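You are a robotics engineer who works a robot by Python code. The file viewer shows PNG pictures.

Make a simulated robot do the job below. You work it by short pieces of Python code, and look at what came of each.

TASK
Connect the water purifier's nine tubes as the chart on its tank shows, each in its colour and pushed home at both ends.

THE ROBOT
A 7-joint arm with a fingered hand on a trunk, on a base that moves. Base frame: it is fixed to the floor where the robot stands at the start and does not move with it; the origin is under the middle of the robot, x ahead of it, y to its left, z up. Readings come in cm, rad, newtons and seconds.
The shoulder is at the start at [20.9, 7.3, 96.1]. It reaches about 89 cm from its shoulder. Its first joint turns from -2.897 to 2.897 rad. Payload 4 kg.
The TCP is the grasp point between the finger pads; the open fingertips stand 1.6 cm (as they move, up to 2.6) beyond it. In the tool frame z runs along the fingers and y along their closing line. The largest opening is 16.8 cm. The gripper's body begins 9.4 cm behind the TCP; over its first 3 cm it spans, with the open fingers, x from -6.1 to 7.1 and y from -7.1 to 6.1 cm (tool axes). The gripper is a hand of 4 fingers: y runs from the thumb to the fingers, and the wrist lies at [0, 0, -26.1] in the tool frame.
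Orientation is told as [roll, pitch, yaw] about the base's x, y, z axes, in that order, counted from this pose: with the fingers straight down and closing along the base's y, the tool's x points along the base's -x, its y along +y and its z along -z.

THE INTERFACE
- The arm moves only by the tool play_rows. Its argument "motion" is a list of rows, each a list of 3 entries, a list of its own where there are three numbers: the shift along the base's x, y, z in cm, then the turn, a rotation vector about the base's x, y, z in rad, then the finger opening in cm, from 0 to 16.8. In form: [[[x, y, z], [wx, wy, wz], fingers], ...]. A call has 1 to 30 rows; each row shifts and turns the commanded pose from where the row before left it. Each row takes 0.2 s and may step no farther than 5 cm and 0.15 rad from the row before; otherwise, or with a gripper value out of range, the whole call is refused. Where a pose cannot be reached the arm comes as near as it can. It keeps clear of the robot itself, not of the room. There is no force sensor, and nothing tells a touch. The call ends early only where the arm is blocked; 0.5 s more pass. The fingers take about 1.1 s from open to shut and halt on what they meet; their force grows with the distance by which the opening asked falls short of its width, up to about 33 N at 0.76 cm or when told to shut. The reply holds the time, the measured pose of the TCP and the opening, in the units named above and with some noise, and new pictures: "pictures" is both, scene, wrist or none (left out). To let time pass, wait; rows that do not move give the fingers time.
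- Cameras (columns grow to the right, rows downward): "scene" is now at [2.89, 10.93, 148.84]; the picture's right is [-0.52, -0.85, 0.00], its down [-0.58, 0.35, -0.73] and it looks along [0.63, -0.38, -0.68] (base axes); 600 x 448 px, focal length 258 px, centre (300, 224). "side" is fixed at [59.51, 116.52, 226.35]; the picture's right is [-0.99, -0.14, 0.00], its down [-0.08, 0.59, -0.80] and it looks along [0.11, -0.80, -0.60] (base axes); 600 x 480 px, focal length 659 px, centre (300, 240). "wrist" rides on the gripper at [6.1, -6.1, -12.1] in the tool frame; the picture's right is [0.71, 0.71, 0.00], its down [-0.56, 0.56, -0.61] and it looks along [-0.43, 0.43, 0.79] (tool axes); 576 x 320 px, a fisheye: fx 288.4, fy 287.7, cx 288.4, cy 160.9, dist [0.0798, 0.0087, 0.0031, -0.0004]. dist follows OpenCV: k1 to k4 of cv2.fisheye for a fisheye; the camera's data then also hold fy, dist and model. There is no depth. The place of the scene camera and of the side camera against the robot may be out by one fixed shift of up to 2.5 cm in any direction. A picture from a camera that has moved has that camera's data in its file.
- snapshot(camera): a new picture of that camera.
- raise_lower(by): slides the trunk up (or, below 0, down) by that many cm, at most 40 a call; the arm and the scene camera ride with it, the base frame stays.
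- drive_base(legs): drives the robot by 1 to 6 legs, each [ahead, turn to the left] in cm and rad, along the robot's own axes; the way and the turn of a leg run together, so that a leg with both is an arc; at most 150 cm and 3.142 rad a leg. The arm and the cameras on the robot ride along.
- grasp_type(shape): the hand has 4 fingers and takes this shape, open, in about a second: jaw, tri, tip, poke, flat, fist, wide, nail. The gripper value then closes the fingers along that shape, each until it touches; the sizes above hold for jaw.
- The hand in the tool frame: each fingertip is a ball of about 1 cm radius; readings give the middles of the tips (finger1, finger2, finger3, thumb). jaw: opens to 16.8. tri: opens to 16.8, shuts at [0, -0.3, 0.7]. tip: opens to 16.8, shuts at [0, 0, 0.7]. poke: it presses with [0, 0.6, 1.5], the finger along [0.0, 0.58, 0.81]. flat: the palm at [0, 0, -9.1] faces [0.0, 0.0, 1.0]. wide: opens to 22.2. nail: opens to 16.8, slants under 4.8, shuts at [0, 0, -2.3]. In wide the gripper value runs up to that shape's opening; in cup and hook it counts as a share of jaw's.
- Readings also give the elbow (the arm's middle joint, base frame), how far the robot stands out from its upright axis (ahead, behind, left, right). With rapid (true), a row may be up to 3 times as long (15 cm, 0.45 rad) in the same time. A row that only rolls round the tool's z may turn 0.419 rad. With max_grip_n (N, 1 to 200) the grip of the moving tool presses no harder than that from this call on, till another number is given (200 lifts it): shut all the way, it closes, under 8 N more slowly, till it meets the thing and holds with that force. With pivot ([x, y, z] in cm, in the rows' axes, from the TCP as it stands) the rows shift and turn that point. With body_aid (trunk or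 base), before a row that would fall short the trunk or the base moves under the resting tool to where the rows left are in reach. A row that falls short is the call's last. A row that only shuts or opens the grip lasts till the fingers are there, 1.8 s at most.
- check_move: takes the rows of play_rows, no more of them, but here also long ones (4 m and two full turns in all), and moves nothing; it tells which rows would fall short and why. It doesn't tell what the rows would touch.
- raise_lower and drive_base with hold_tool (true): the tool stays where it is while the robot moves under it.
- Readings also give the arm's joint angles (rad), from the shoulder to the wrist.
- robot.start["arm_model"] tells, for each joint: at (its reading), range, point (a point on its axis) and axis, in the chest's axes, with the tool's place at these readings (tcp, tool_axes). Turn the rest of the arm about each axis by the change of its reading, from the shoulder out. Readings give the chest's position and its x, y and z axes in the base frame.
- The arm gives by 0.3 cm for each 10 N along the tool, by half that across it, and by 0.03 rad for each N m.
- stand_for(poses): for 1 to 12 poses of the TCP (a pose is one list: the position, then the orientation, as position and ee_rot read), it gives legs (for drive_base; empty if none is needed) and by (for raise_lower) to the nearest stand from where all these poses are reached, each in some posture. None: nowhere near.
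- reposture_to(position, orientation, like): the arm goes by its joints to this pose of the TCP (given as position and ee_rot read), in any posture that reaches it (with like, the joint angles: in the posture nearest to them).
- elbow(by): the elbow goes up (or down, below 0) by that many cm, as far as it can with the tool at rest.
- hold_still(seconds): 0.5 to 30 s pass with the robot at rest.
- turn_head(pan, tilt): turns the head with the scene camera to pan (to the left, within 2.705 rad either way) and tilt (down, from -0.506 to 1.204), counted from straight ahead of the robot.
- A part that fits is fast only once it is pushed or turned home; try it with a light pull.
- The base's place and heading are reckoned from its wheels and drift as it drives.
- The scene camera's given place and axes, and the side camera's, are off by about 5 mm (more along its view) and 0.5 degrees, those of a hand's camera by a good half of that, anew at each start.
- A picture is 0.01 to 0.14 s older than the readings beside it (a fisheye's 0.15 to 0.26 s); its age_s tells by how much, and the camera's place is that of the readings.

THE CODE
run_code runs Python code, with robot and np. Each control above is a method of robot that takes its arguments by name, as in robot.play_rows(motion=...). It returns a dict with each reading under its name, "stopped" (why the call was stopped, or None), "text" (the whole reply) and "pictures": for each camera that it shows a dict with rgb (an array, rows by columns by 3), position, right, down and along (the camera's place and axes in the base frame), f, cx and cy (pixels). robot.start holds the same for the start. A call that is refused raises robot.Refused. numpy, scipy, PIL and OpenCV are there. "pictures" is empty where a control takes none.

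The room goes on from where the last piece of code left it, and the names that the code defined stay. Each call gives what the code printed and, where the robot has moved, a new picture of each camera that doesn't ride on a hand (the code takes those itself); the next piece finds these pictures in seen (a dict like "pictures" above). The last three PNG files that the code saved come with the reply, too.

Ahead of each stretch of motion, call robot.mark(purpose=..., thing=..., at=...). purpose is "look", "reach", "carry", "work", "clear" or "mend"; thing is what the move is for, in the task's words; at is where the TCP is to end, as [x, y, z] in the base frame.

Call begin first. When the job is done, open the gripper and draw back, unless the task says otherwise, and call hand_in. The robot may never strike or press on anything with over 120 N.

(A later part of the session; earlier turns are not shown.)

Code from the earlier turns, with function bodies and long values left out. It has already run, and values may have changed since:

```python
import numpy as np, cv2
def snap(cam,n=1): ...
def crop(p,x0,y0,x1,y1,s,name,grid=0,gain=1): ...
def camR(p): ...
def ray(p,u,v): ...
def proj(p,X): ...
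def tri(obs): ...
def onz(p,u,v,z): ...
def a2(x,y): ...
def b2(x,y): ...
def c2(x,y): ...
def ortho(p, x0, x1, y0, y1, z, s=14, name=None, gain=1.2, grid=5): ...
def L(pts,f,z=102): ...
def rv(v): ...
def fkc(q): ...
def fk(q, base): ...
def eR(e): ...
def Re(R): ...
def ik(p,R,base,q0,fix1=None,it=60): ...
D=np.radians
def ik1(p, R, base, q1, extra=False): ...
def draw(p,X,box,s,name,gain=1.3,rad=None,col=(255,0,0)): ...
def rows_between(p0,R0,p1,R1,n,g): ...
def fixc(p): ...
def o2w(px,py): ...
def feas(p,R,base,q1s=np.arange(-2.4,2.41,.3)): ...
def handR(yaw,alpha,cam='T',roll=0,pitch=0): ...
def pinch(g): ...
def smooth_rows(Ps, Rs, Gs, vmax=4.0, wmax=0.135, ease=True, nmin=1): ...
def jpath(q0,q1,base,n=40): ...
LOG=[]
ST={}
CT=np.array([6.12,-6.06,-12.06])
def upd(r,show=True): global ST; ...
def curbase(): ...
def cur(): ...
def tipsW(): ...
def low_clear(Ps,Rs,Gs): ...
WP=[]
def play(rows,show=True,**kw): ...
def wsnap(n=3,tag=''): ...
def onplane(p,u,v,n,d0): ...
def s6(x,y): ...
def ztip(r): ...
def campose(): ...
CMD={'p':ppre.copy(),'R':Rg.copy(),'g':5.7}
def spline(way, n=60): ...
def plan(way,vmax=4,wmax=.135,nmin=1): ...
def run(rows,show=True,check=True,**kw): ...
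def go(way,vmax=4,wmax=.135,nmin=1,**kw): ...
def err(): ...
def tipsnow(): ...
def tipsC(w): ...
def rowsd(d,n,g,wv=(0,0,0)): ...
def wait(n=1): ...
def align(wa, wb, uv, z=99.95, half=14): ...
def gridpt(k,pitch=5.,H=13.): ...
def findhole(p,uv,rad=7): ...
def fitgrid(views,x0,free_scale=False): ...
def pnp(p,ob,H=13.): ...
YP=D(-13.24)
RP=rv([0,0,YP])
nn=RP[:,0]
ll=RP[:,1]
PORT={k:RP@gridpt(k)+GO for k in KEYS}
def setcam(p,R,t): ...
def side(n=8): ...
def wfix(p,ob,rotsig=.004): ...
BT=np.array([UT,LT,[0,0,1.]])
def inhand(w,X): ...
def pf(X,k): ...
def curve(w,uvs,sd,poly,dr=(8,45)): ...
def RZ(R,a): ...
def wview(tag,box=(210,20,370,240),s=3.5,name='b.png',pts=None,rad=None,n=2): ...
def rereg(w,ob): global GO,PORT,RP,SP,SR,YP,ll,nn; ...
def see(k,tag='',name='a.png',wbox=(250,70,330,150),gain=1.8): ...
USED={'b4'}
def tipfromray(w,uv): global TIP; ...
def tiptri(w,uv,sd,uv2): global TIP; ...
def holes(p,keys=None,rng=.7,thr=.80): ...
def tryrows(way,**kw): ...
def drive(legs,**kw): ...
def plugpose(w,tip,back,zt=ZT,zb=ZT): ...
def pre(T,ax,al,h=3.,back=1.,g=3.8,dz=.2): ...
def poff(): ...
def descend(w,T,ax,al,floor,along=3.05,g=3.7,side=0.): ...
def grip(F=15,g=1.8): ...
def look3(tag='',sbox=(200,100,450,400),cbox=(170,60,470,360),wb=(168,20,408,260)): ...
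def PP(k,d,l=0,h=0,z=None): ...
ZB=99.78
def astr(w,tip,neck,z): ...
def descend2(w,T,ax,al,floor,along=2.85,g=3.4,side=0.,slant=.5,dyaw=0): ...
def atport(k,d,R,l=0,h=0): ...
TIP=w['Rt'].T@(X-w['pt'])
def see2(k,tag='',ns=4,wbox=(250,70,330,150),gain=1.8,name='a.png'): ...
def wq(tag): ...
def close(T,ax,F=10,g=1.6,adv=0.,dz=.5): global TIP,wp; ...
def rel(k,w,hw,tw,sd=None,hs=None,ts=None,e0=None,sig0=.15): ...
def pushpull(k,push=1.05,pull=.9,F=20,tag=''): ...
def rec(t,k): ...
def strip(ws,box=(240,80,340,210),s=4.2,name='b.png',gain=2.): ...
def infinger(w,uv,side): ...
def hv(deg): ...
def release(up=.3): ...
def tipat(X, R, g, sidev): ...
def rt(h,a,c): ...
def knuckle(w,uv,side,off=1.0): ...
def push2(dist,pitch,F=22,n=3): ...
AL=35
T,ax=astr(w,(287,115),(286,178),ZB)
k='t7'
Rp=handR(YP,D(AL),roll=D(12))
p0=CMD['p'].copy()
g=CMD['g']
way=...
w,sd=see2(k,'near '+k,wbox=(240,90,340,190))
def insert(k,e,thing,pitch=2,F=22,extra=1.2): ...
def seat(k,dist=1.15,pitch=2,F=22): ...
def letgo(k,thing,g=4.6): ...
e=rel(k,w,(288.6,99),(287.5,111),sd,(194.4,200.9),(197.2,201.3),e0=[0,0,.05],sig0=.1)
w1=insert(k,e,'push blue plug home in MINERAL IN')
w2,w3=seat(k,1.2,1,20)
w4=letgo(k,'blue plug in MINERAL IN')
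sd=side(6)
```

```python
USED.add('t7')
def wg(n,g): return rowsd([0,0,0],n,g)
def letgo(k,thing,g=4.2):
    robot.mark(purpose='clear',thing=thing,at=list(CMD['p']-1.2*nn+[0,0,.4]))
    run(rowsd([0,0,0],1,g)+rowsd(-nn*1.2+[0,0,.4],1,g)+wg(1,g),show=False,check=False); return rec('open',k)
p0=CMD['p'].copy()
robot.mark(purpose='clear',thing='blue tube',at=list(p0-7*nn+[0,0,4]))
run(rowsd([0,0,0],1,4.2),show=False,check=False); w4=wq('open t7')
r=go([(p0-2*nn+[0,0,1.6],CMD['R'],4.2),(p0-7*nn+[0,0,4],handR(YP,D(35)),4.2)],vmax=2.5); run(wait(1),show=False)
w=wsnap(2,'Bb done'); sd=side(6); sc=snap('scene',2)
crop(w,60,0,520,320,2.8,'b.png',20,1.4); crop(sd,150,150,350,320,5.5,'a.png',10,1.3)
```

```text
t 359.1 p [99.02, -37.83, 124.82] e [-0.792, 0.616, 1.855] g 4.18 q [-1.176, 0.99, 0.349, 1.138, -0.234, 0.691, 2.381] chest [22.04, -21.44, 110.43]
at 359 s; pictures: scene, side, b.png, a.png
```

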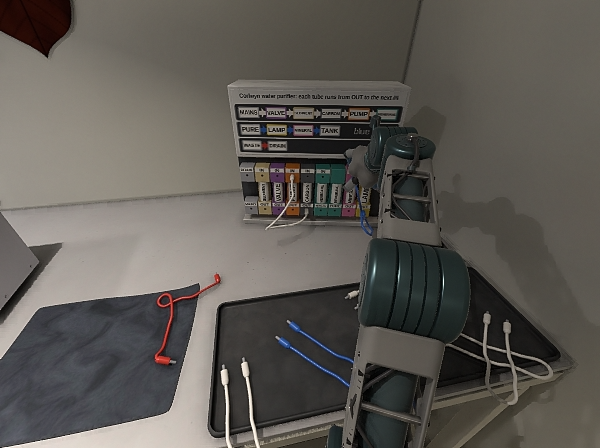

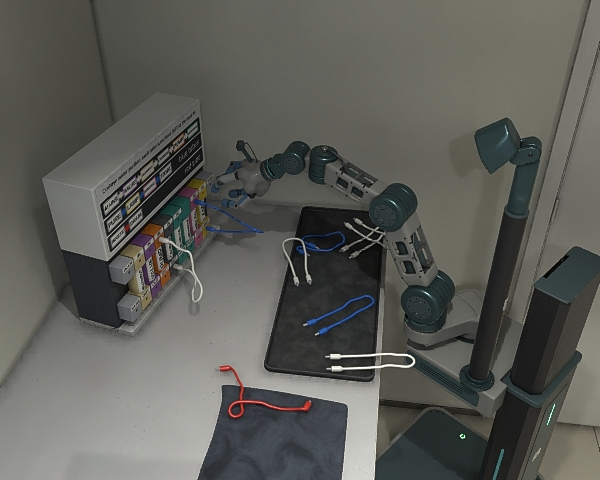

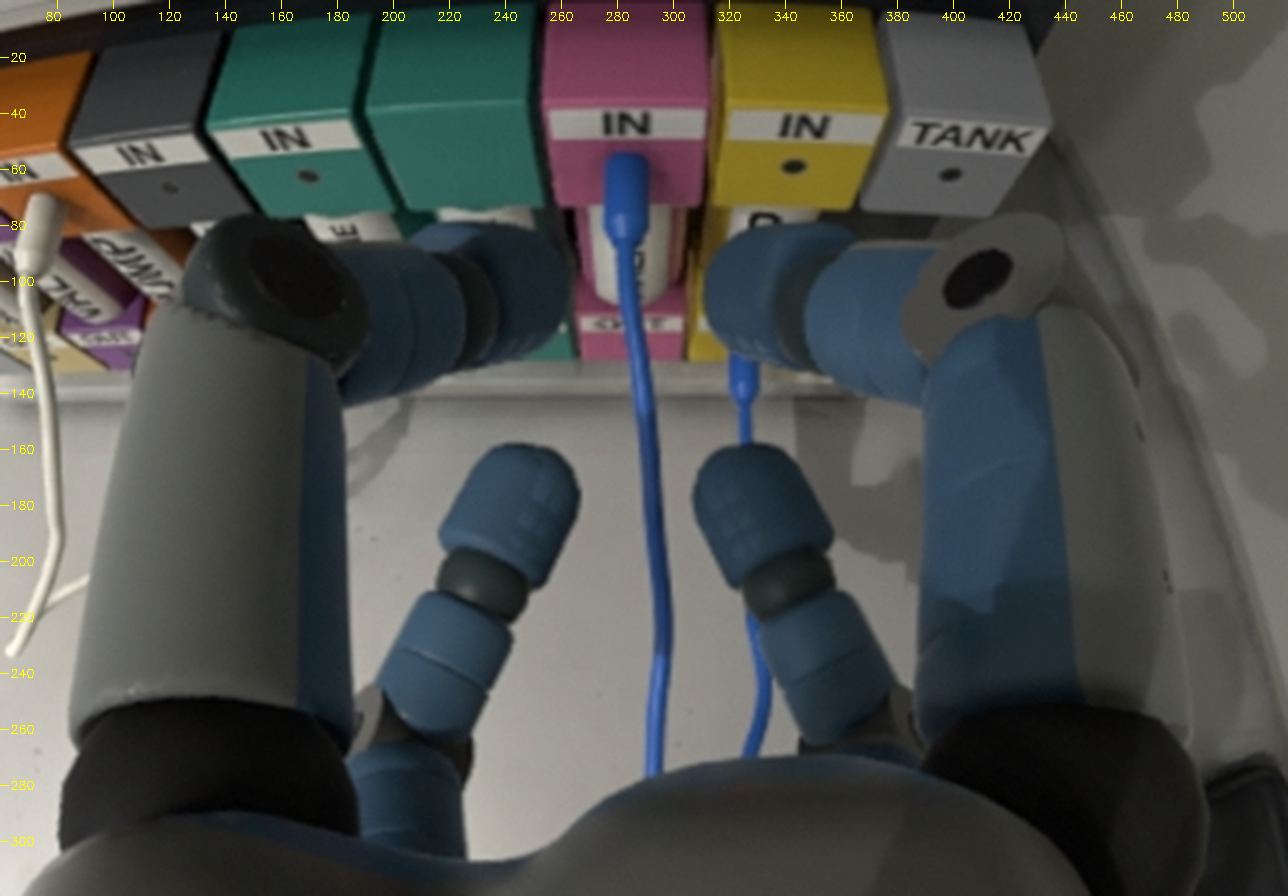

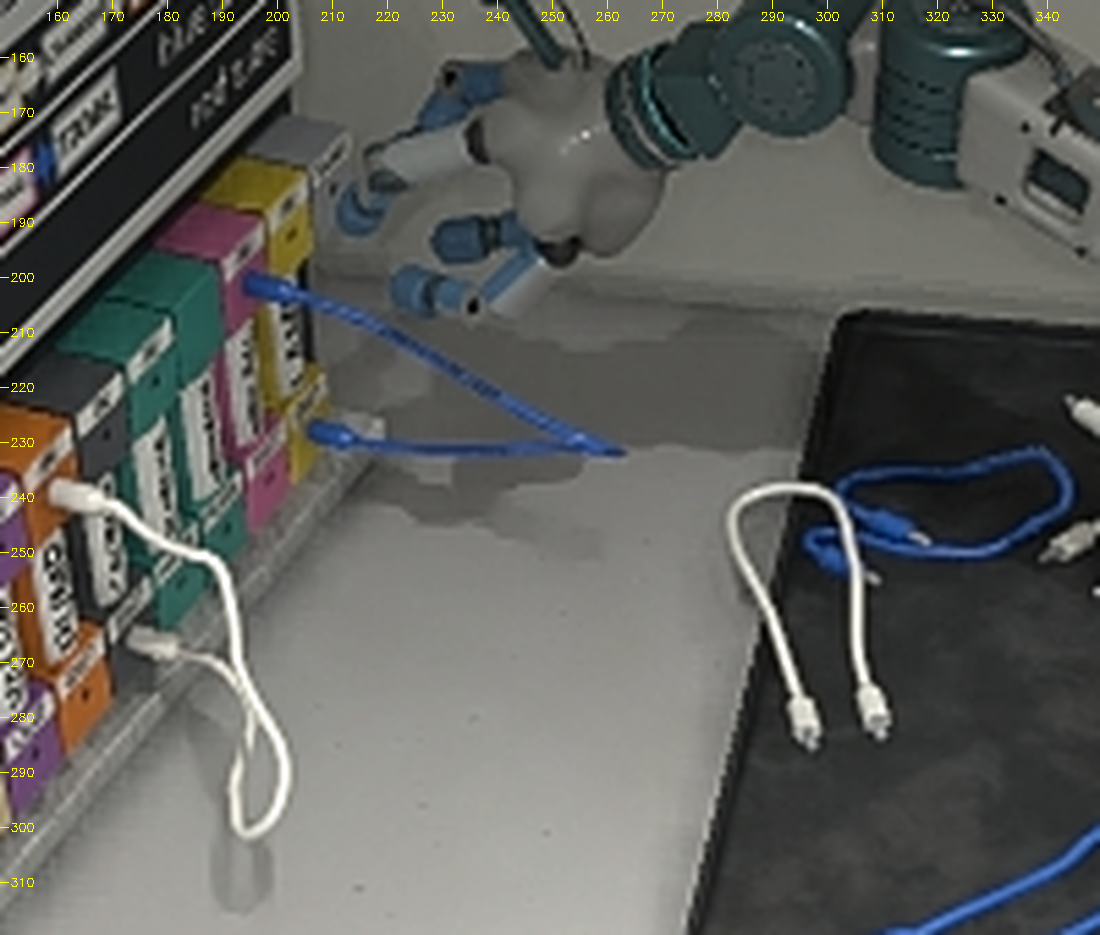

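```python
ortho(sd,42,112,-70,15,99.9,12,'a.png')
b=curbase()
def chk(P,R,via=None):
    way=([] if via is None else via)+[(np.array(P,float),R,3.5)]
    rows=plan(way,vmax=4.8,wmax=.145); t=robot.check_move(motion=rows[:30])['text']; return len(rows),t[:420]
for name,T,hd in (('bl3a',(72.9,-12.4),47),('bl3b',(70.2,-9.4),47),('w5b',(66.6,-1.7),8),('w3a',(67,-62),-50),('w3b',(64.1,-65),-50),('w2a',(67,-46.7),52),('w2b',(63.9,-44),52),('w1a',(78.3,-28.9),106)):
    P,Rg,g=pre(np.r_[T,100.15],hv(hd),35,h=0,back=0); f=feas(P,Rg,b)
    print(name,[(float(a),float(q)) for a,q,c in sorted(f,key=lambda t:t[1]) if a>0]); print('   ',chk(P,Rg,[(P+[0,0,12],Rg,3.5)]))
```

```text
bl3a [(0.04, -2.1), (0.25, -1.8), (0.19, -1.5), (0.2, 0.6), (0.41, 0.9), (0.3, 1.2), (0.08, 1.5)]
    (13, 'every row is in reach\nfingertips at the last pose, as now bent (base frame): [[73.8, -14.8, 103.4], [72.1, -16.5, 99.9], [69.0, -13.7, 99.9], [70.7, -11.8, 103.4]]')
bl3b [(0.05, -2.1), (0.23, -1.8), (0.01, -1.5), (0.16, 0.6), (0.35, 0.9), (0.18, 1.2)]
    (14, 'every row is in reach\nfingertips at the last pose, as now bent (base frame): [[71.1, -11.8, 103.4], [69.5, -13.5, 99.9], [66.4, -10.6, 99.9], [68.0, -8.8, 103.4]]')
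w5b [(0.18, -0.3), (0.01, -0.0)]
    (15, "would fall short: row 12, 13, 14, 15 (row 12: the arm would meet the robot's body; short by 1.4 cm and 0.017 rad; another posture of the arm reaches the last pose; with body_aid the robot looks for a place from which the rows are in reach)\nfingertips at the last pose, as now bent (base frame): [[66.0, -4.2, 103.3], [63.5, -4.5, 99.9], [63.0, -0.3, 99.9], [65.4, 0.1, 103.4]]")
w3a [(0.08, -1.8), (0.29, -1.5), (0.31, -1.2), (0.11, -0.9), (0.21, 1.5), (0.01, 1.8)]
    (13, 'every row is in reach\nfingertips at the last pose, as now bent (base frame): [[64.8, -62.9, 103.3], [63.2, -61.0, 99.9], [66.4, -58.3, 99.9], [68.1, -60.2, 103.4]]')
w3b [(0.16, -1.5), (0.37, -1.2), (0.2, -0.9), (0.22, 1.2), (0.32, 1.5), (0.11, 1.8)]
    (14, 'every row is in reach\nfingertips at the last pose, as now bent (base frame): [[61.9, -65.9, 103.4], [60.3, -64.0, 99.9], [63.5, -61.3, 99.9], [65.2, -63.2, 103.4]]')
w2a [(0.04, -0.0), (0.14, 0.3), (0.19, 0.6), (0.21, 0.9), (0.2, 1.2), (0.12, 1.5)]
    (13, 'would fall short: row 10 (row 10: joint 5 at its end (1 is at the shoulder); short by 2.4 cm and 0.14 rad; another posture of the arm reaches the last pose; with body_aid the robot looks for a place from which the rows are in reach)\nfingertips at the last pose, as now bent (base frame): [[68.1, -49.0, 103.3], [66.6, -50.9, 99.9], [63.2, -48.3, 99.9], [64.7, -46.3, 103.4]]')
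w2b [(0.12, -0.0), (0.19, 0.3), (0.23, 0.6), (0.26, 0.9), (0.25, 1.2), (0.21, 1.5), (0.09, 1.8)]
    (14, 'would fall short: row 11 (row 11: joint 5 at its end (1 is at the shoulder); short by 2.1 cm and 0.087 rad; another posture of the arm reaches the last pose; with body_aid the robot looks for a place from which the rows are in reach)\nfingertips at the last pose, as now bent (base frame): [[65.0, -46.3, 103.4], [63.5, -48.2, 99.9], [60.1, -45.6, 99.9], [61.6, -43.6, 103.4]]')
w1a []
    (18, 'would fall short: row 10, 11, 12, 13, 14, 15 (row 10: joint 5 at its end (1 is at the shoulder); short by 1.3 cm and 0.157 rad; no clear posture reaches the last pose from here; it does with the base 20.0 cm ahead and 0.0 to the left; it does with the tool turned by [0.087, -0.297, -0.436] rad about the base axes; with body_aid the robot looks for a place from which the rows are in reach)\nfingertips at the last pose,')
at 359 s; pictures: scene, side, a.png
```

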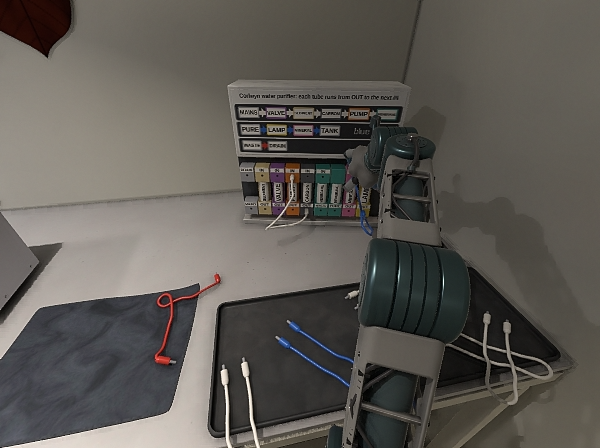

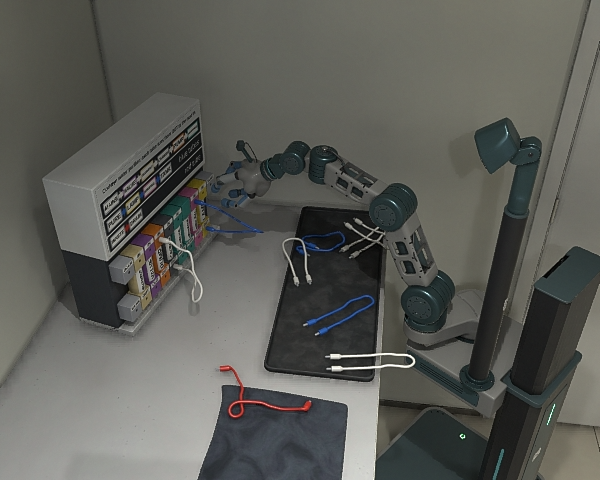

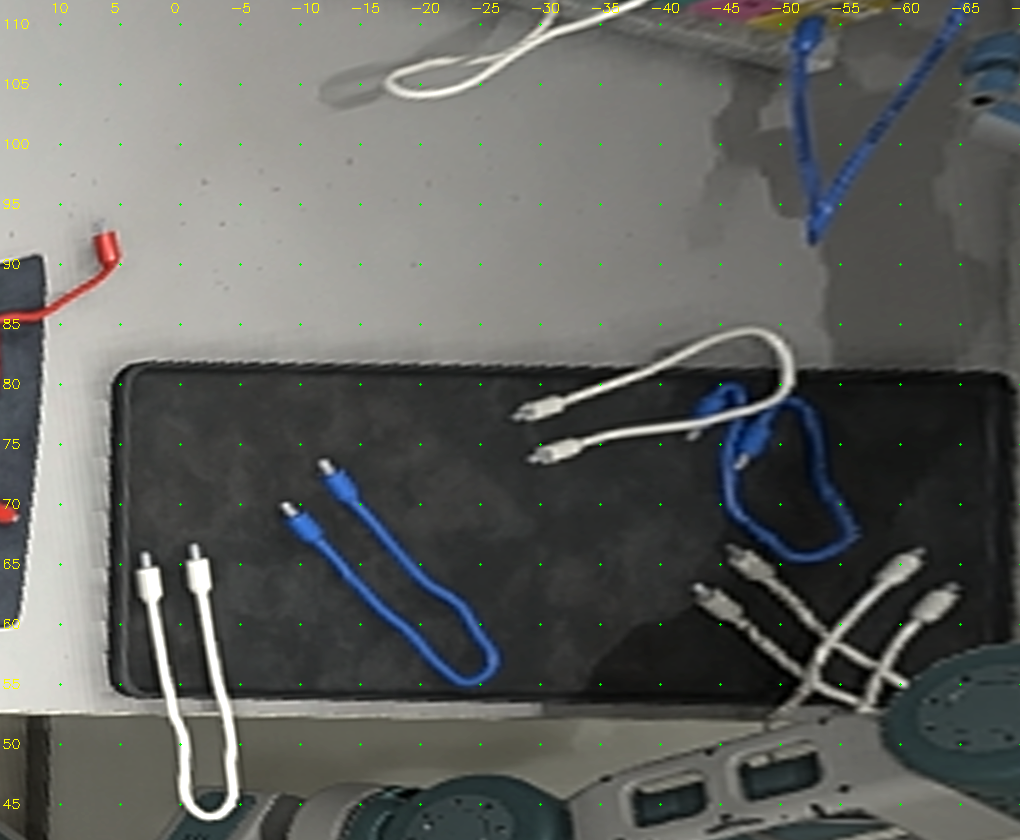

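```python
def pc(X):  # column, distance from face, z
    X=np.atleast_2d(X); r=(X-PORT['b0'])@RP; return np.c_[-r[:,1]/5,-r[:,0],X[:,2]].round(1)
up=curve(w,[(283,86),(287,125),(292,160),(296,210),(296,240),(293,275)],sd,[(201,202.5),(215,208.5),(230,216),(245,224),(255,229),(263,232)])
lo=curve(w,[(325,141),(326,158),(328,222),(332,245),(328,268)],sd,[(213,229),(225,231),(240,231),(255,230.5),(263,232)])
print(pc(up)); print(pc(lo))
print(pc(tri([(sd,263,232),(sc,371,235)])[0]))
hs=[p for p in WP if p['tag']=='hang'][-1]
crop(sc,330,170,400,260,10,'b.png',10,1.3)
for yw,pi,P in ((-35,25,(101.3,-33,136)),(-35,15,(94,-37,123)),(-45,28,(99,-33,136))):
    R_=handR(D(yw),D(35),pitch=D(pi)); f=feas(np.array(P,float),R_,curbase()); print(yw,[(float(a),float(b)) for a,b,c in f[:5]])
for ro in (-45,-60,-75):
    R_=handR(YP,D(35),roll=D(ro)); f=feas(atport('b7',-1.8,R_),R_,curbase()); print(ro,[(float(a),float(b)) for a,b,c in f[:5]], f[0][2].round(2), pc(atport('b7',-1.2,R_)+R_@CT), pc(atport('b7',-1.2,R_)+R_@[0,0,-11]),pc(atport('b7',-1.2,R_)+R_@[0,0,-26]))
```

```text
[[  7.    2.7 118.8]
 [  7.    5.7 117.8]
 [  7.1   8.3 116.7]
 [  7.2  12.1 115.2]
 [  7.2  14.5 114.3]
 [  7.1  17.5 113.6]]
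[[  7.9   2.7 106.3]
 [  8.    4.9 106.5]
 [  7.9  12.5 108.3]
 [  8.   15.  108.9]
 [  7.8  17.2 109.9]]
[[  7.3  20.6 112.8]]
-35 [(0.77, -1.2), (0.62, -0.9), (0.47, -1.5), (0.46, -0.6), (0.31, -0.3)]
-35 [(0.98, -1.5), (0.94, -1.8), (0.8, -1.2), (0.7, -0.9), (0.64, -0.6)]
-45 [(0.47, -1.2), (0.37, -1.5), (0.33, -0.9), (0.18, -0.6)]
-45 [(0.79, -0.9), (0.77, -1.2), (0.69, -0.6), (0.59, -0.3), (0.29, -1.5)] [-0.9   0.2   0.78  1.25  0.68  0.07  1.78] [[  4.8   6.7 117.1]] [[  5.9  10.8 111.6]] [[  4.7  23.1 117.7]]
-60 [(0.71, -1.2), (0.61, -0.9), (0.51, -0.6), (0.41, -0.3), (0.18, -1.5)] [-1.2   0.54  0.98  1.02  0.76 -0.02  1.53] [[  4.3   6.7 113.9]] [[  5.6  10.8 110. ]] [[  4.1  23.1 114.3]]
-75 [(0.57, -1.2), (0.46, -0.9), (0.36, -0.6), (0.28, -0.3)] [-1.2   0.49  1.11  0.94  0.9  -0.15  1.37] [[  4.    6.7 110.1]] [[  5.5  10.8 108.1]] [[  3.8  23.1 110.3]]
at 359 s; pictures: b.png
```

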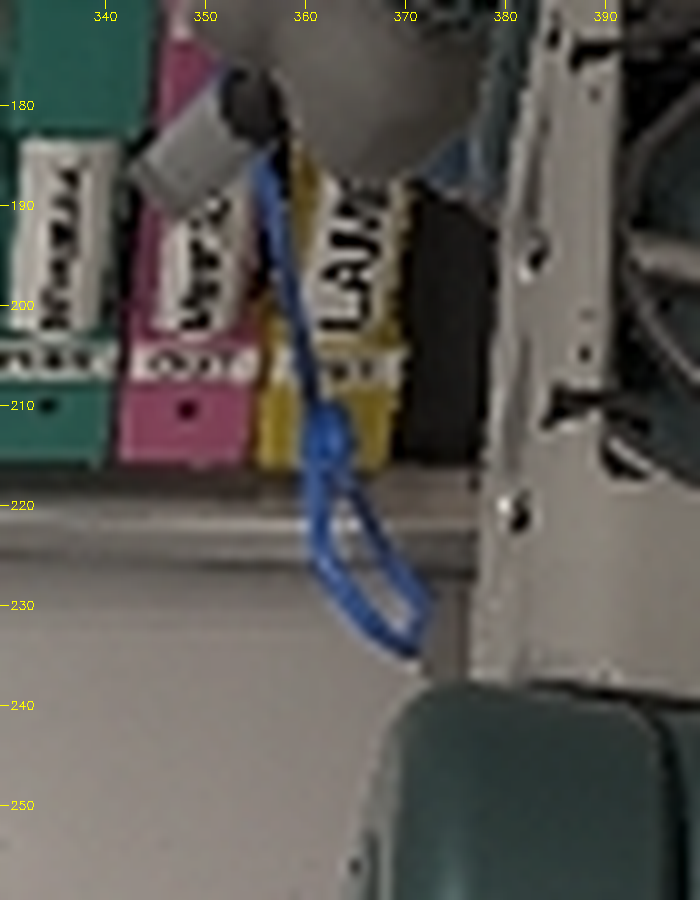

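```python
ZT=100.1; AL=35
T=np.array([73.3,-11.7,ZT]); ax=hv(37)
P,Rg,g=pre(T,ax,AL,h=2.6,back=1.0,g=3.5)
way=[(np.array([88,-27,123.]),handR(D(5),D(35)),4.0),(P+[1,-1.5,7],handR(D(32),D(35)),3.6),(P,Rg,3.5)]
print(tryrows(way))
robot.mark(purpose='reach',thing='blue tube (MINERAL OUT to TANK)',at=list(P))
r=go(way,vmax=4); run(wait(2),show=False)
w=wview('over bl3a',box=(200,40,370,240),s=4.5,name='b.png',pts=[T])
```

```text
(13, 'every row is in reach')
t 362.6 p [70.14, -14.14, 104.52] e [-0.791, 0.616, 2.74] g 3.54 q [-1.614, 2.016, 0.031, 2.454, -1.119, 0.442, 1.299] chest [22.03, -21.42, 110.43]
at 363 s; pictures: scene, side, b.png
```

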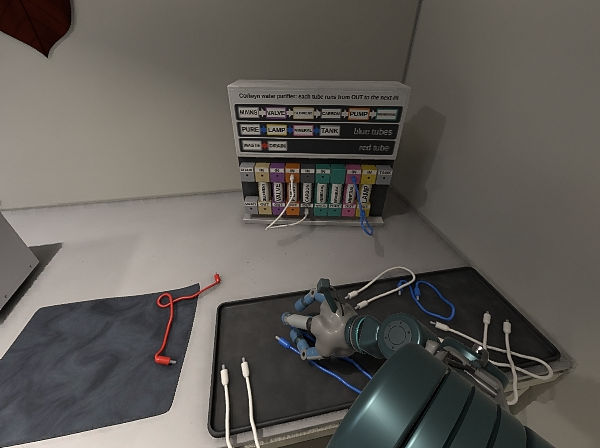

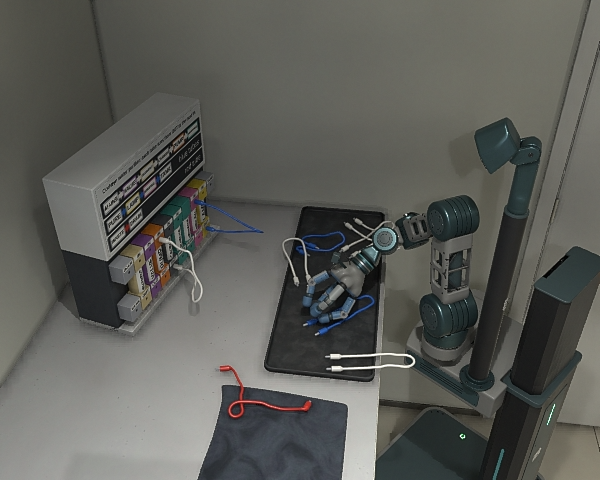

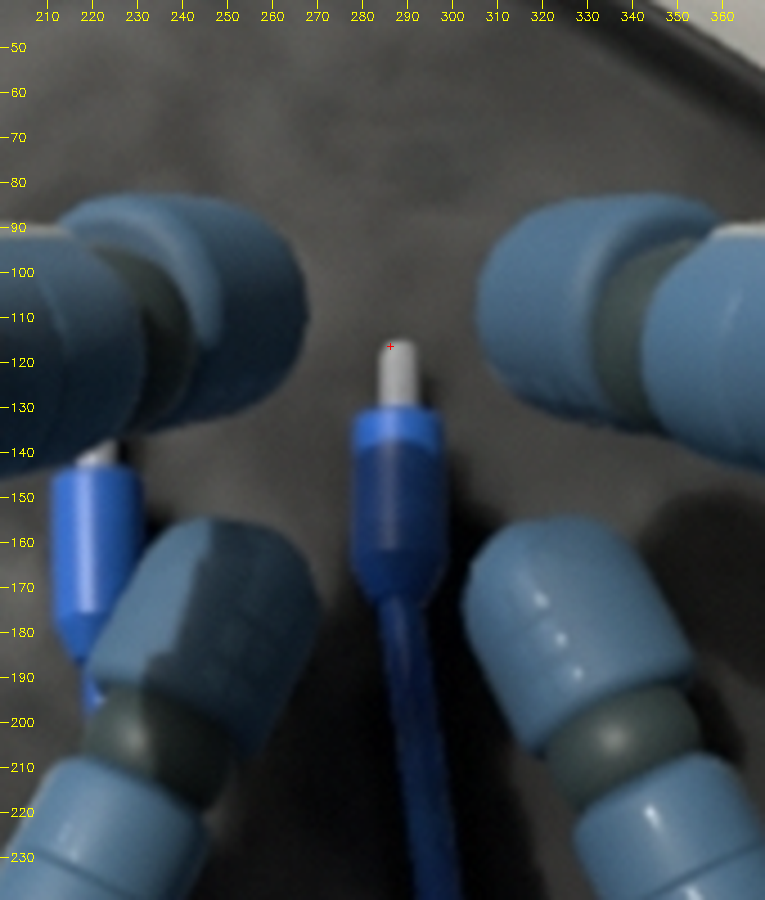

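```python
T,ax=plugpose(w,(288,118.5),(288.5,172),ZT,ZT); AL=39
r=descend2(w,T,ax,AL,99.35,along=3.25,g=3.4,slant=.3)
run(wait(1),show=False)
w=wview('astride',box=(200,60,370,240),s=4.5,name='b.png'); print(tipsC(w),np.array(ST['fingertips'])@BT.T)
```

```text
tip [ 73.25 -11.89 100.1 ] len 3.88 heading 37.7
[[ 73.58 -14.12 103.34]
 [ 71.57 -15.41 100.47]
 [ 69.53 -12.62 100.45]
 [ 71.3  -11.17 103.14]] [[ 1.95 -1.9   0.6 ]
 [-1.77 -1.68  0.56]
 [-1.73  1.77  0.64]
 [ 1.8   1.84  0.72]]
at 365 s; pictures: scene, side, b.png
```

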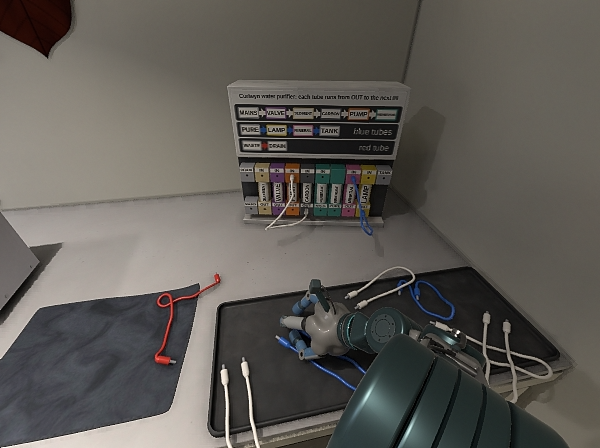

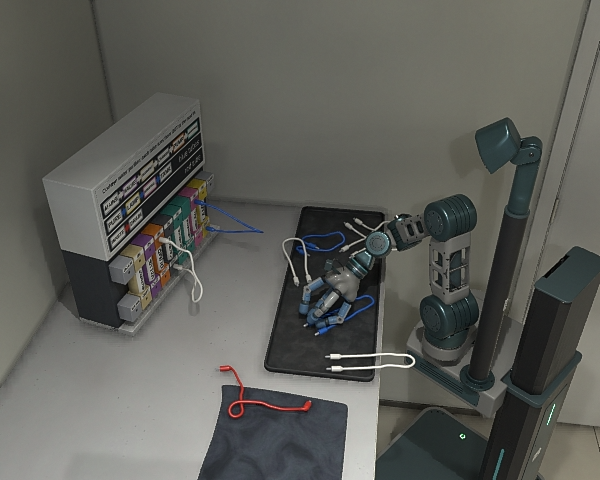

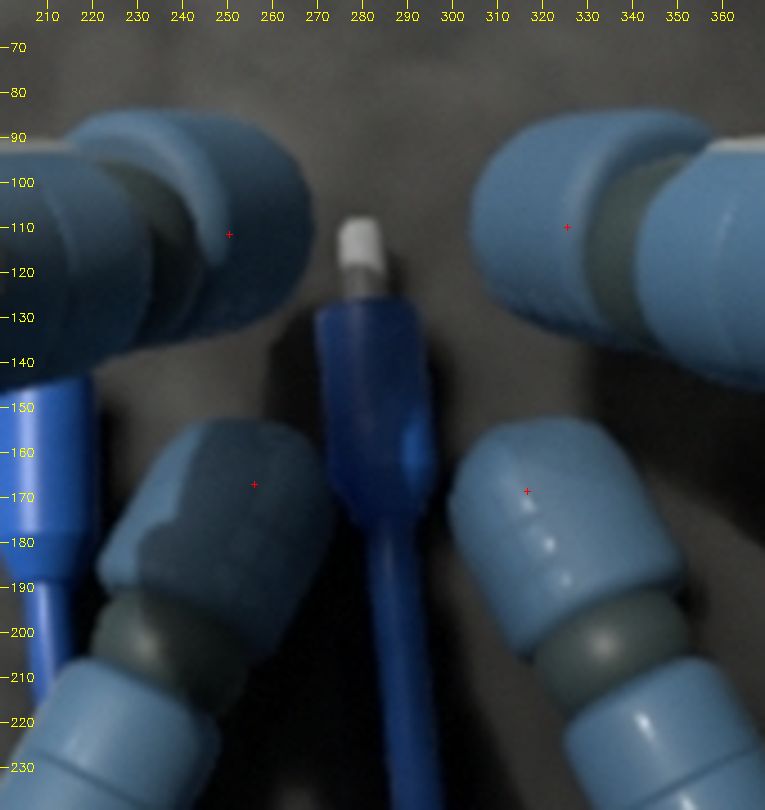

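```python
ZT=100.18
T,ax=astr(w,(279.5,111.5),(285.5,176),ZT)
def close(T,ax,F=15,g=1.6,adv=0.,dz=.5,lat=0.,dyaw=0.):
    global TIP,wp
    lv=np.array([-ax[1],ax[0],0]); f=np.array(ST['fingertips']); m=CMD['R']@((f[1]+f[2])/2); wv=np.array([0,0,D(dyaw)])
    r=run(rowsd(adv*ax+lat*lv+[0,0,-dz*.5]+m-rv(wv)@m,1,3.0,wv)+rowsd([0,0,-dz*.5],1,g)+rowsd([0,0,0],2,g),max_grip_n=F,show=False,check=False)
    wp=wq('pinched'); f=np.array(ST['fingertips']); m=(f[1]+f[2])/2; Rt=wp['Rt']
    axh=Rt.T@ax; up=Rt.T@np.array([0,0,1.]); al=(T-(wp['pt']+Rt@m))@ax
    TIP=m+al*axh-.3*up; print('along',round(al,2),'h',round((wp['pt']+Rt@m)[2]-T[2],2),'g',ST['gripper_width'],(f@BT.T).round(2).tolist(),'TIP',BT@TIP,proj(wp,wp['pt']+Rt@TIP))
    return axh
def CP(col,d,z): P=PORT['b0']-5*col*ll-d*nn; P[2]=z; return P
def held():
    f=np.array(ST['fingertips']); d=np.linalg.norm(f[1]-f[2]); print('t',ST['t'],'d',round(d,2),'g',ST['gripper_width']); return d>2.25
H=CP(5.4,12.5,136); RH=handR(D(-36),D(AL),pitch=D(26))
p0=CMD['p'].copy(); g=1.6
way1=[(p0+[0,0,3],handR(D(43),D(AL)),g),(p0+[3,-3,20],handR(D(24),D(AL),pitch=D(8)),g),(p0+[14,-9,36],handR(D(-10),D(AL),pitch=D(21)),g),(H,RH,g)]
print(tryrows(way1,vmax=4.4))
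```

```text
tip [ 73.12 -11.49 100.18] len 4.01 heading 43.1
along 3.6 lat 0.09 h 0.28
(15, "would fall short: row 7 (row 7: the arm would meet the robot's body; short by 3.0 cm and 0.087 rad; another posture of the arm reaches the last pose; with body_aid the robot looks for a place from which the rows are in reach)")
at 365 s; pictures: scene, side
```

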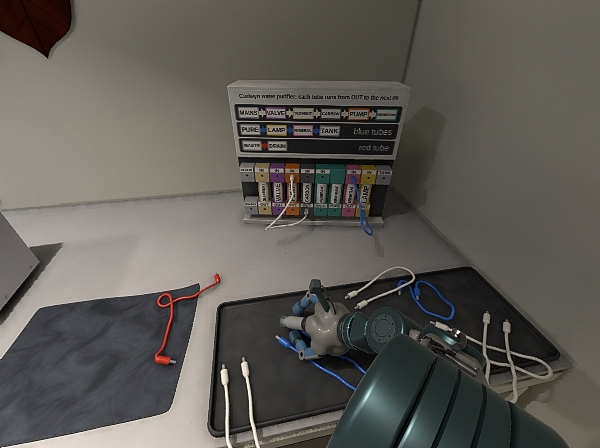

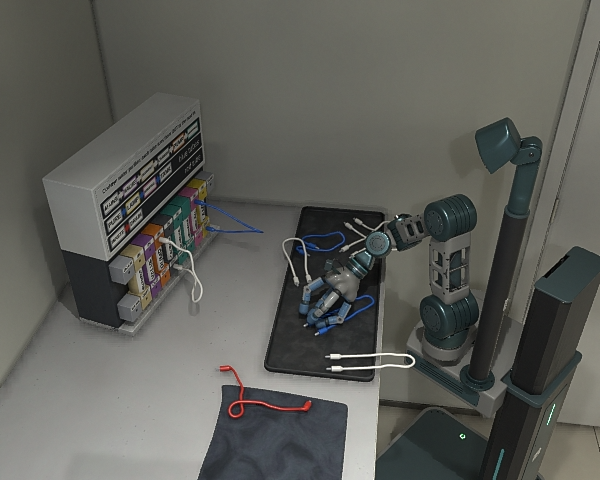

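```python
k='b7'; Rp=handR(YP,D(AL),roll=D(-50))
way2=[(CP(5.45,15.5,131.5),handR(D(-35),D(AL),pitch=D(21)),g),(CP(5.55,20,123),handR(D(-30),D(AL),pitch=D(12)),g)]
def way3f(): return [(CP(5.6,17,113),handR(D(-20),D(AL),roll=D(-25),pitch=D(3)),g),(atport(k,5,Rp,l=2,h=.6),handR(YP,D(AL),roll=D(-48)),g),(atport(k,2.2,Rp,l=.2),Rp,g),(atport(k,.85,Rp),Rp,g)]
for a,b_,c in (((6,-2,18),30,(16,-8,34)),((8,-3,17),28,(18,-9,33)),((8,0,17),34,(18,-6,33)),((10,-3,17),24,(20,-10,33))):
    way1=[(p0+[0.3,0.3,3],handR(D(43),D(AL)),g),(p0+a,handR(D(b_),D(AL),pitch=D(6)),g),(p0+c,handR(D(-2),D(AL),pitch=D(20)),g),(H,RH,g)]
    print(a,tryrows(way1,vmax=4.4),tryrows(way1+way2+way3f(),vmax=4.9,wmax=.149))
```

```text
(6, -2, 18) (15, 'every row is in reach') (24, 'every row is in reach')
(8, -3, 17) (15, 'every row is in reach') (24, 'every row is in reach')
(8, 0, 17) (15, 'every row is in reach') (24, 'every row is in reach')
(10, -3, 17) (15, 'every row is in reach') (24, 'every row is in reach')
at 365 s; pictures: scene, side
```

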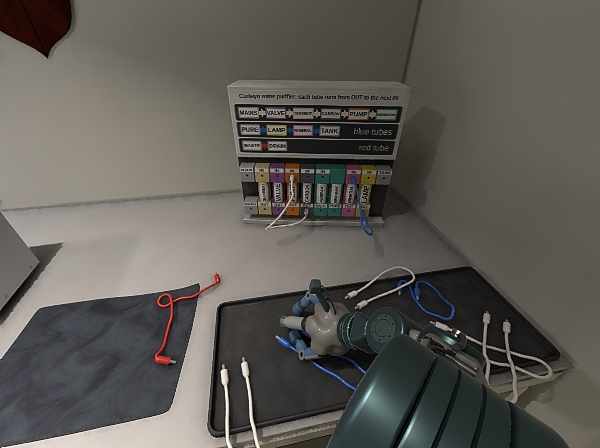

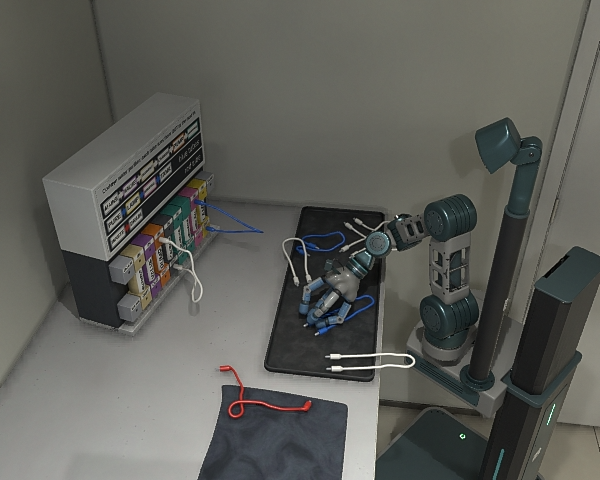

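```python
AXH=close(T,ax,F=15,g=1.6,adv=.2,dz=.36,lat=.1,dyaw=5)
robot.mark(purpose='carry',thing='blue tube (MINERAL OUT to TANK)',at=list(H))
way1=[(p0+[0.3,0.3,3],handR(D(43),D(AL)),g),(p0+[7,-2,18],handR(D(29),D(AL),pitch=D(6)),g),(p0+[17,-8.5,34],handR(D(-2),D(AL),pitch=D(20)),g),(H,RH,g)]
rows=plan(way1,4.4); last=rows.pop(); rows+=[[[x*f for x in last[0]],[x*f for x in last[1]],g] for f in (.65,.35)]
r=run(rows,show=False); held(); w=wq('hang'); strip([wp,w],box=(240,90,340,200),s=4)
```

```text
along 3.45 h 0.46 g 2.79 [[1.12, -1.09, 0.29], [-1.33, -1.34, 0.36], [-1.2, 1.26, 0.41], [1.27, 1.22, 0.41]] TIP [ 0.66 -0.02  3.25] [287.71 108.19]
t 370.1 d 2.4 g 1.66
at 370 s; pictures: scene, side, b.png
```

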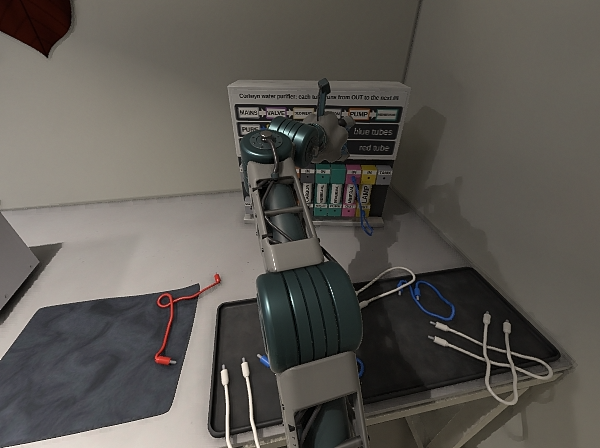

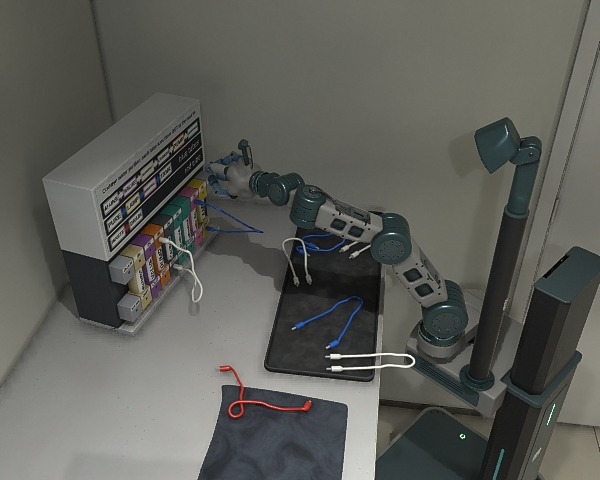

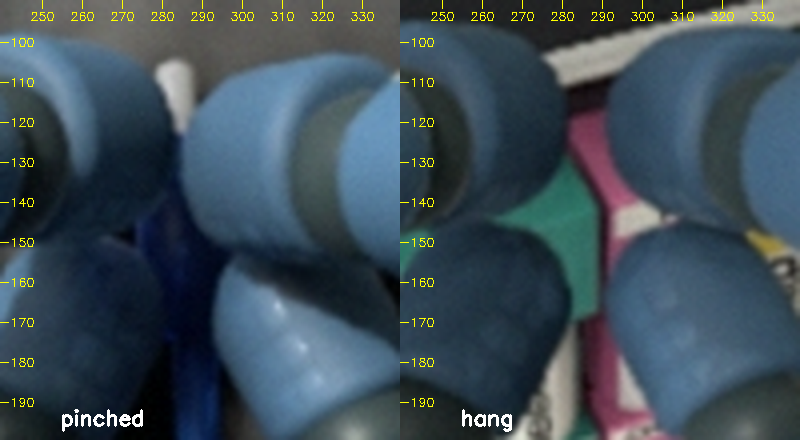

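```python
sd=side(8); ortho(sd,50,86,-36,6,100.1,22,'a.png',grid=2)
for r_ in LOG[-4:]: print(r_['t'],r_['position'],r_['gripper_width'],r_['fingertips'])
```

```text
364.3 [71.11, -13.76, 102.25] 3.39 [[2.72, -0.04, 0.6], [-0.07, 2.44, 0.56], [-2.48, -0.03, 0.64], [-0.03, -2.57, 0.72]]
365.0 [71.1, -13.76, 102.26] 3.35 [[2.72, -0.04, 0.6], [-0.07, 2.44, 0.56], [-2.48, -0.03, 0.64], [-0.03, -2.57, 0.72]]
366.0 [71.02, -13.5, 101.87] 2.79 [[1.56, -0.02, 0.29], [0.01, 1.89, 0.36], [-1.74, -0.04, 0.41], [0.04, -1.76, 0.41]]
370.1 [98.53, -29.08, 136.08] 1.66 [[1.69, 0.0, 0.61], [-0.03, 1.72, 0.57], [-1.71, 0.0, 0.6], [0.05, -1.66, 0.53]]
at 370 s; pictures: a.png
```

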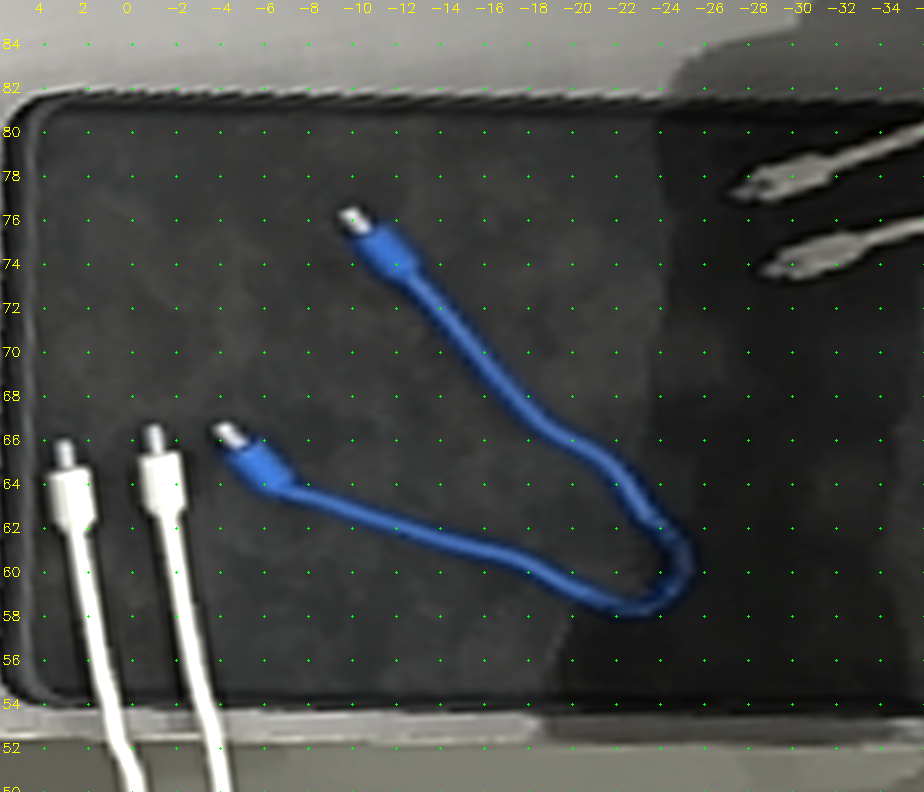

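```python
AL=37; ZT=100.1
T=np.array([76.3,-9.9,ZT]); ax=hv(41)
P,Rg,g=pre(T,ax,AL,h=2.6,back=1.0,g=3.5)
way=[(np.array([85,-19,124.]),handR(D(5),D(AL),pitch=D(12)),3.0),(P+[1.5,-.5,7],handR(D(35),D(AL)),3.5),(P,Rg,3.5)]
print(tryrows(way))
robot.mark(purpose='mend',thing='blue tube: take up its plug again',at=list(P))
r=go(way,vmax=4.3); run(wait(2),show=False)
w=wview('over bl3a',box=(200,40,370,240),s=4.5,name='b.png',pts=[T])
```

```text
(13, 'every row is in reach')
t 373.2 p [73.51, -12.34, 104.6] e [-0.759, 0.602, 2.828] g 3.57 q [-1.787, 1.963, 0.188, 2.185, -1.059, 0.407, 1.456] chest [22.21, -21.43, 110.29]
at 374 s; pictures: scene, side, b.png
```

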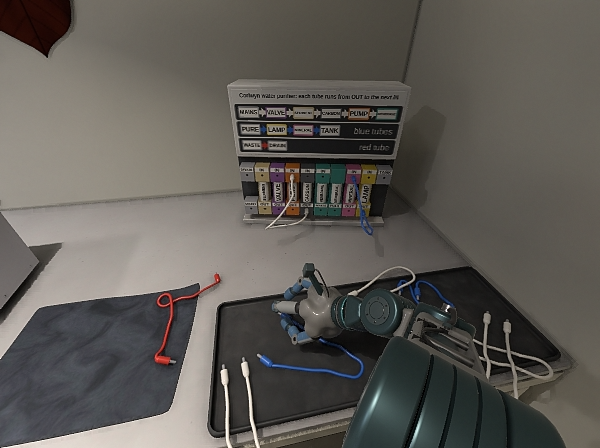

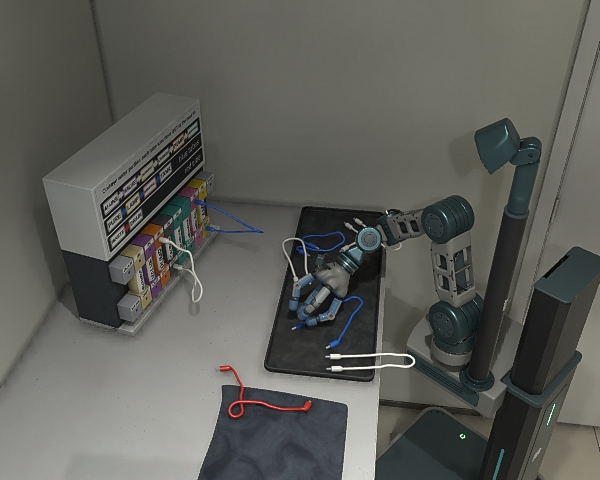

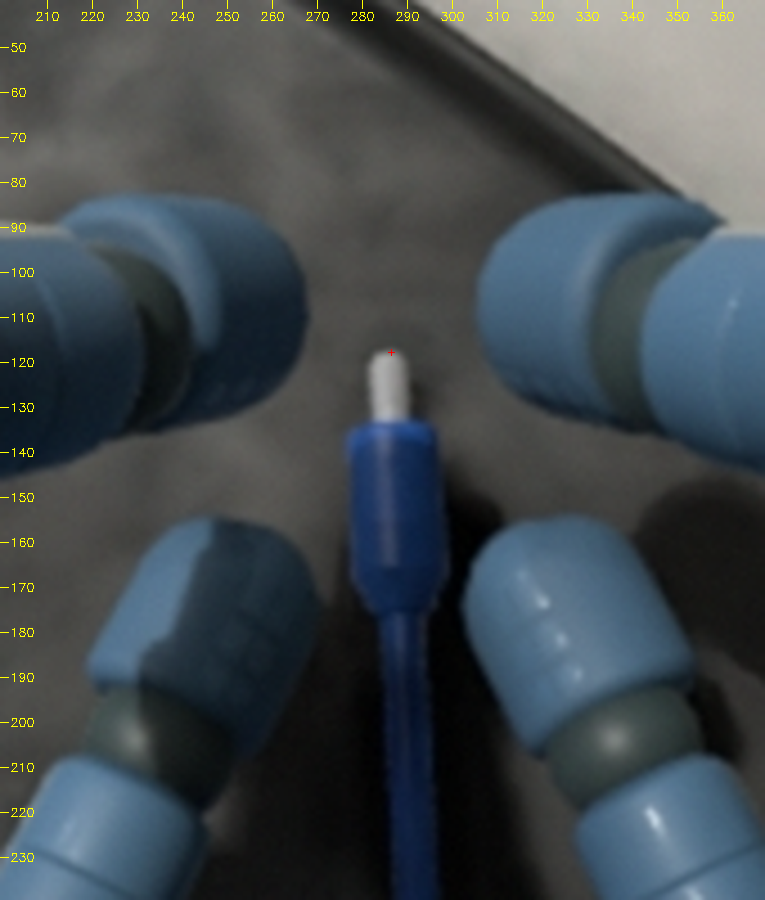

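```python
T,ax=plugpose(w,(286,121),(289,176),ZT,ZT)
r=descend2(w,T,ax,AL,99.45,along=2.95,g=3.5,slant=.3,side=.1)
run(wait(1),show=False)
w=wview('astride',box=(200,60,370,240),s=4.5,name='b.png'); print(tipsC(w),np.array(ST['fingertips'])@BT.T)
```

```text
tip [ 76.09 -10.03 100.1 ] len 3.93 heading 44.1
[[ 76.54 -11.74 103.42]
 [ 74.96 -13.44 100.46]
 [ 72.26 -10.73 100.49]
 [ 73.97  -9.11 103.44]] [[ 1.92 -1.82  0.69]
 [-1.85 -1.93  0.6 ]
 [-1.84  1.9   0.55]
 [ 1.93  1.86  0.66]]
at 375 s; pictures: scene, side, b.png
```

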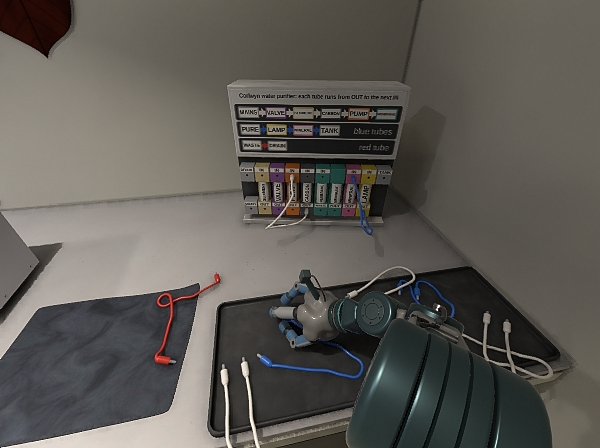

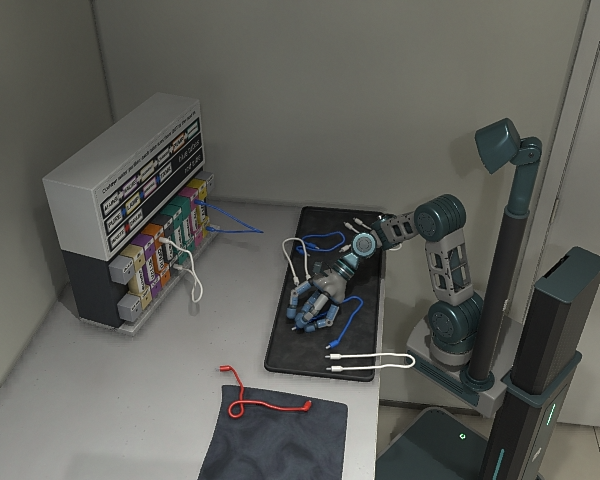

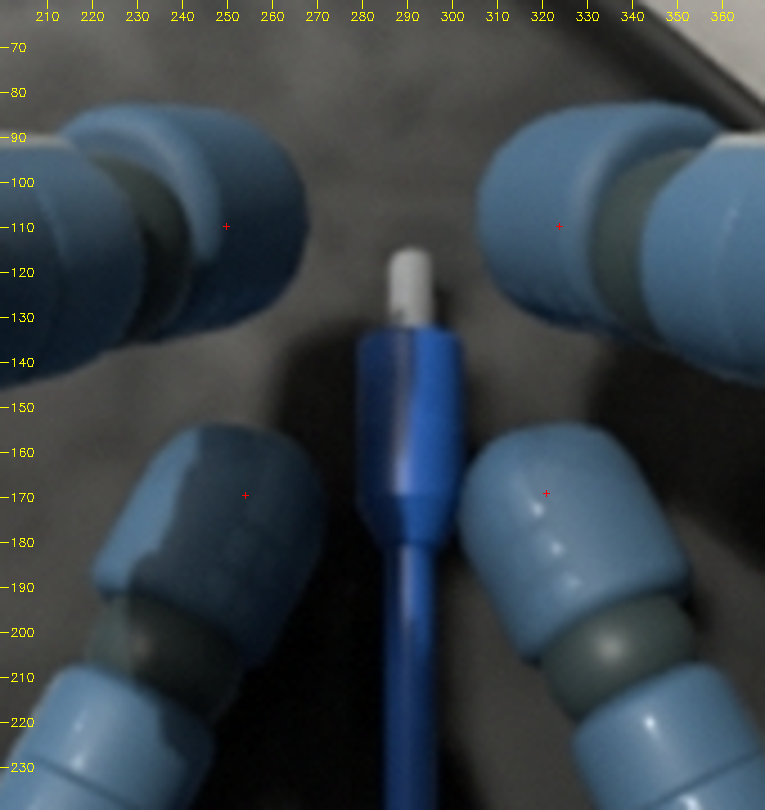

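```python
ZT=99.97
T,ax=astr(w,(290.5,118.5),(290.5,181),ZT)
AXH=close(T,ax,F=16,g=1.5,adv=.15,dz=.72,lat=-.2)
strip([wp],box=(240,90,340,200),s=5)
```

```text
tip [76.15 -9.86 99.97] len 3.94 heading 44.1
along 3.37 lat -0.17 h 0.5
along 3.16 h 0.51 g 3.09 [[0.57, -0.47, -0.25], [-1.27, -1.33, 0.38], [-1.24, 1.22, 0.26], [0.88, 0.98, 0.09]] TIP [ 0.39 -0.06  3.03] [288.27 113.99]
at 376 s; pictures: scene, side, b.png
```

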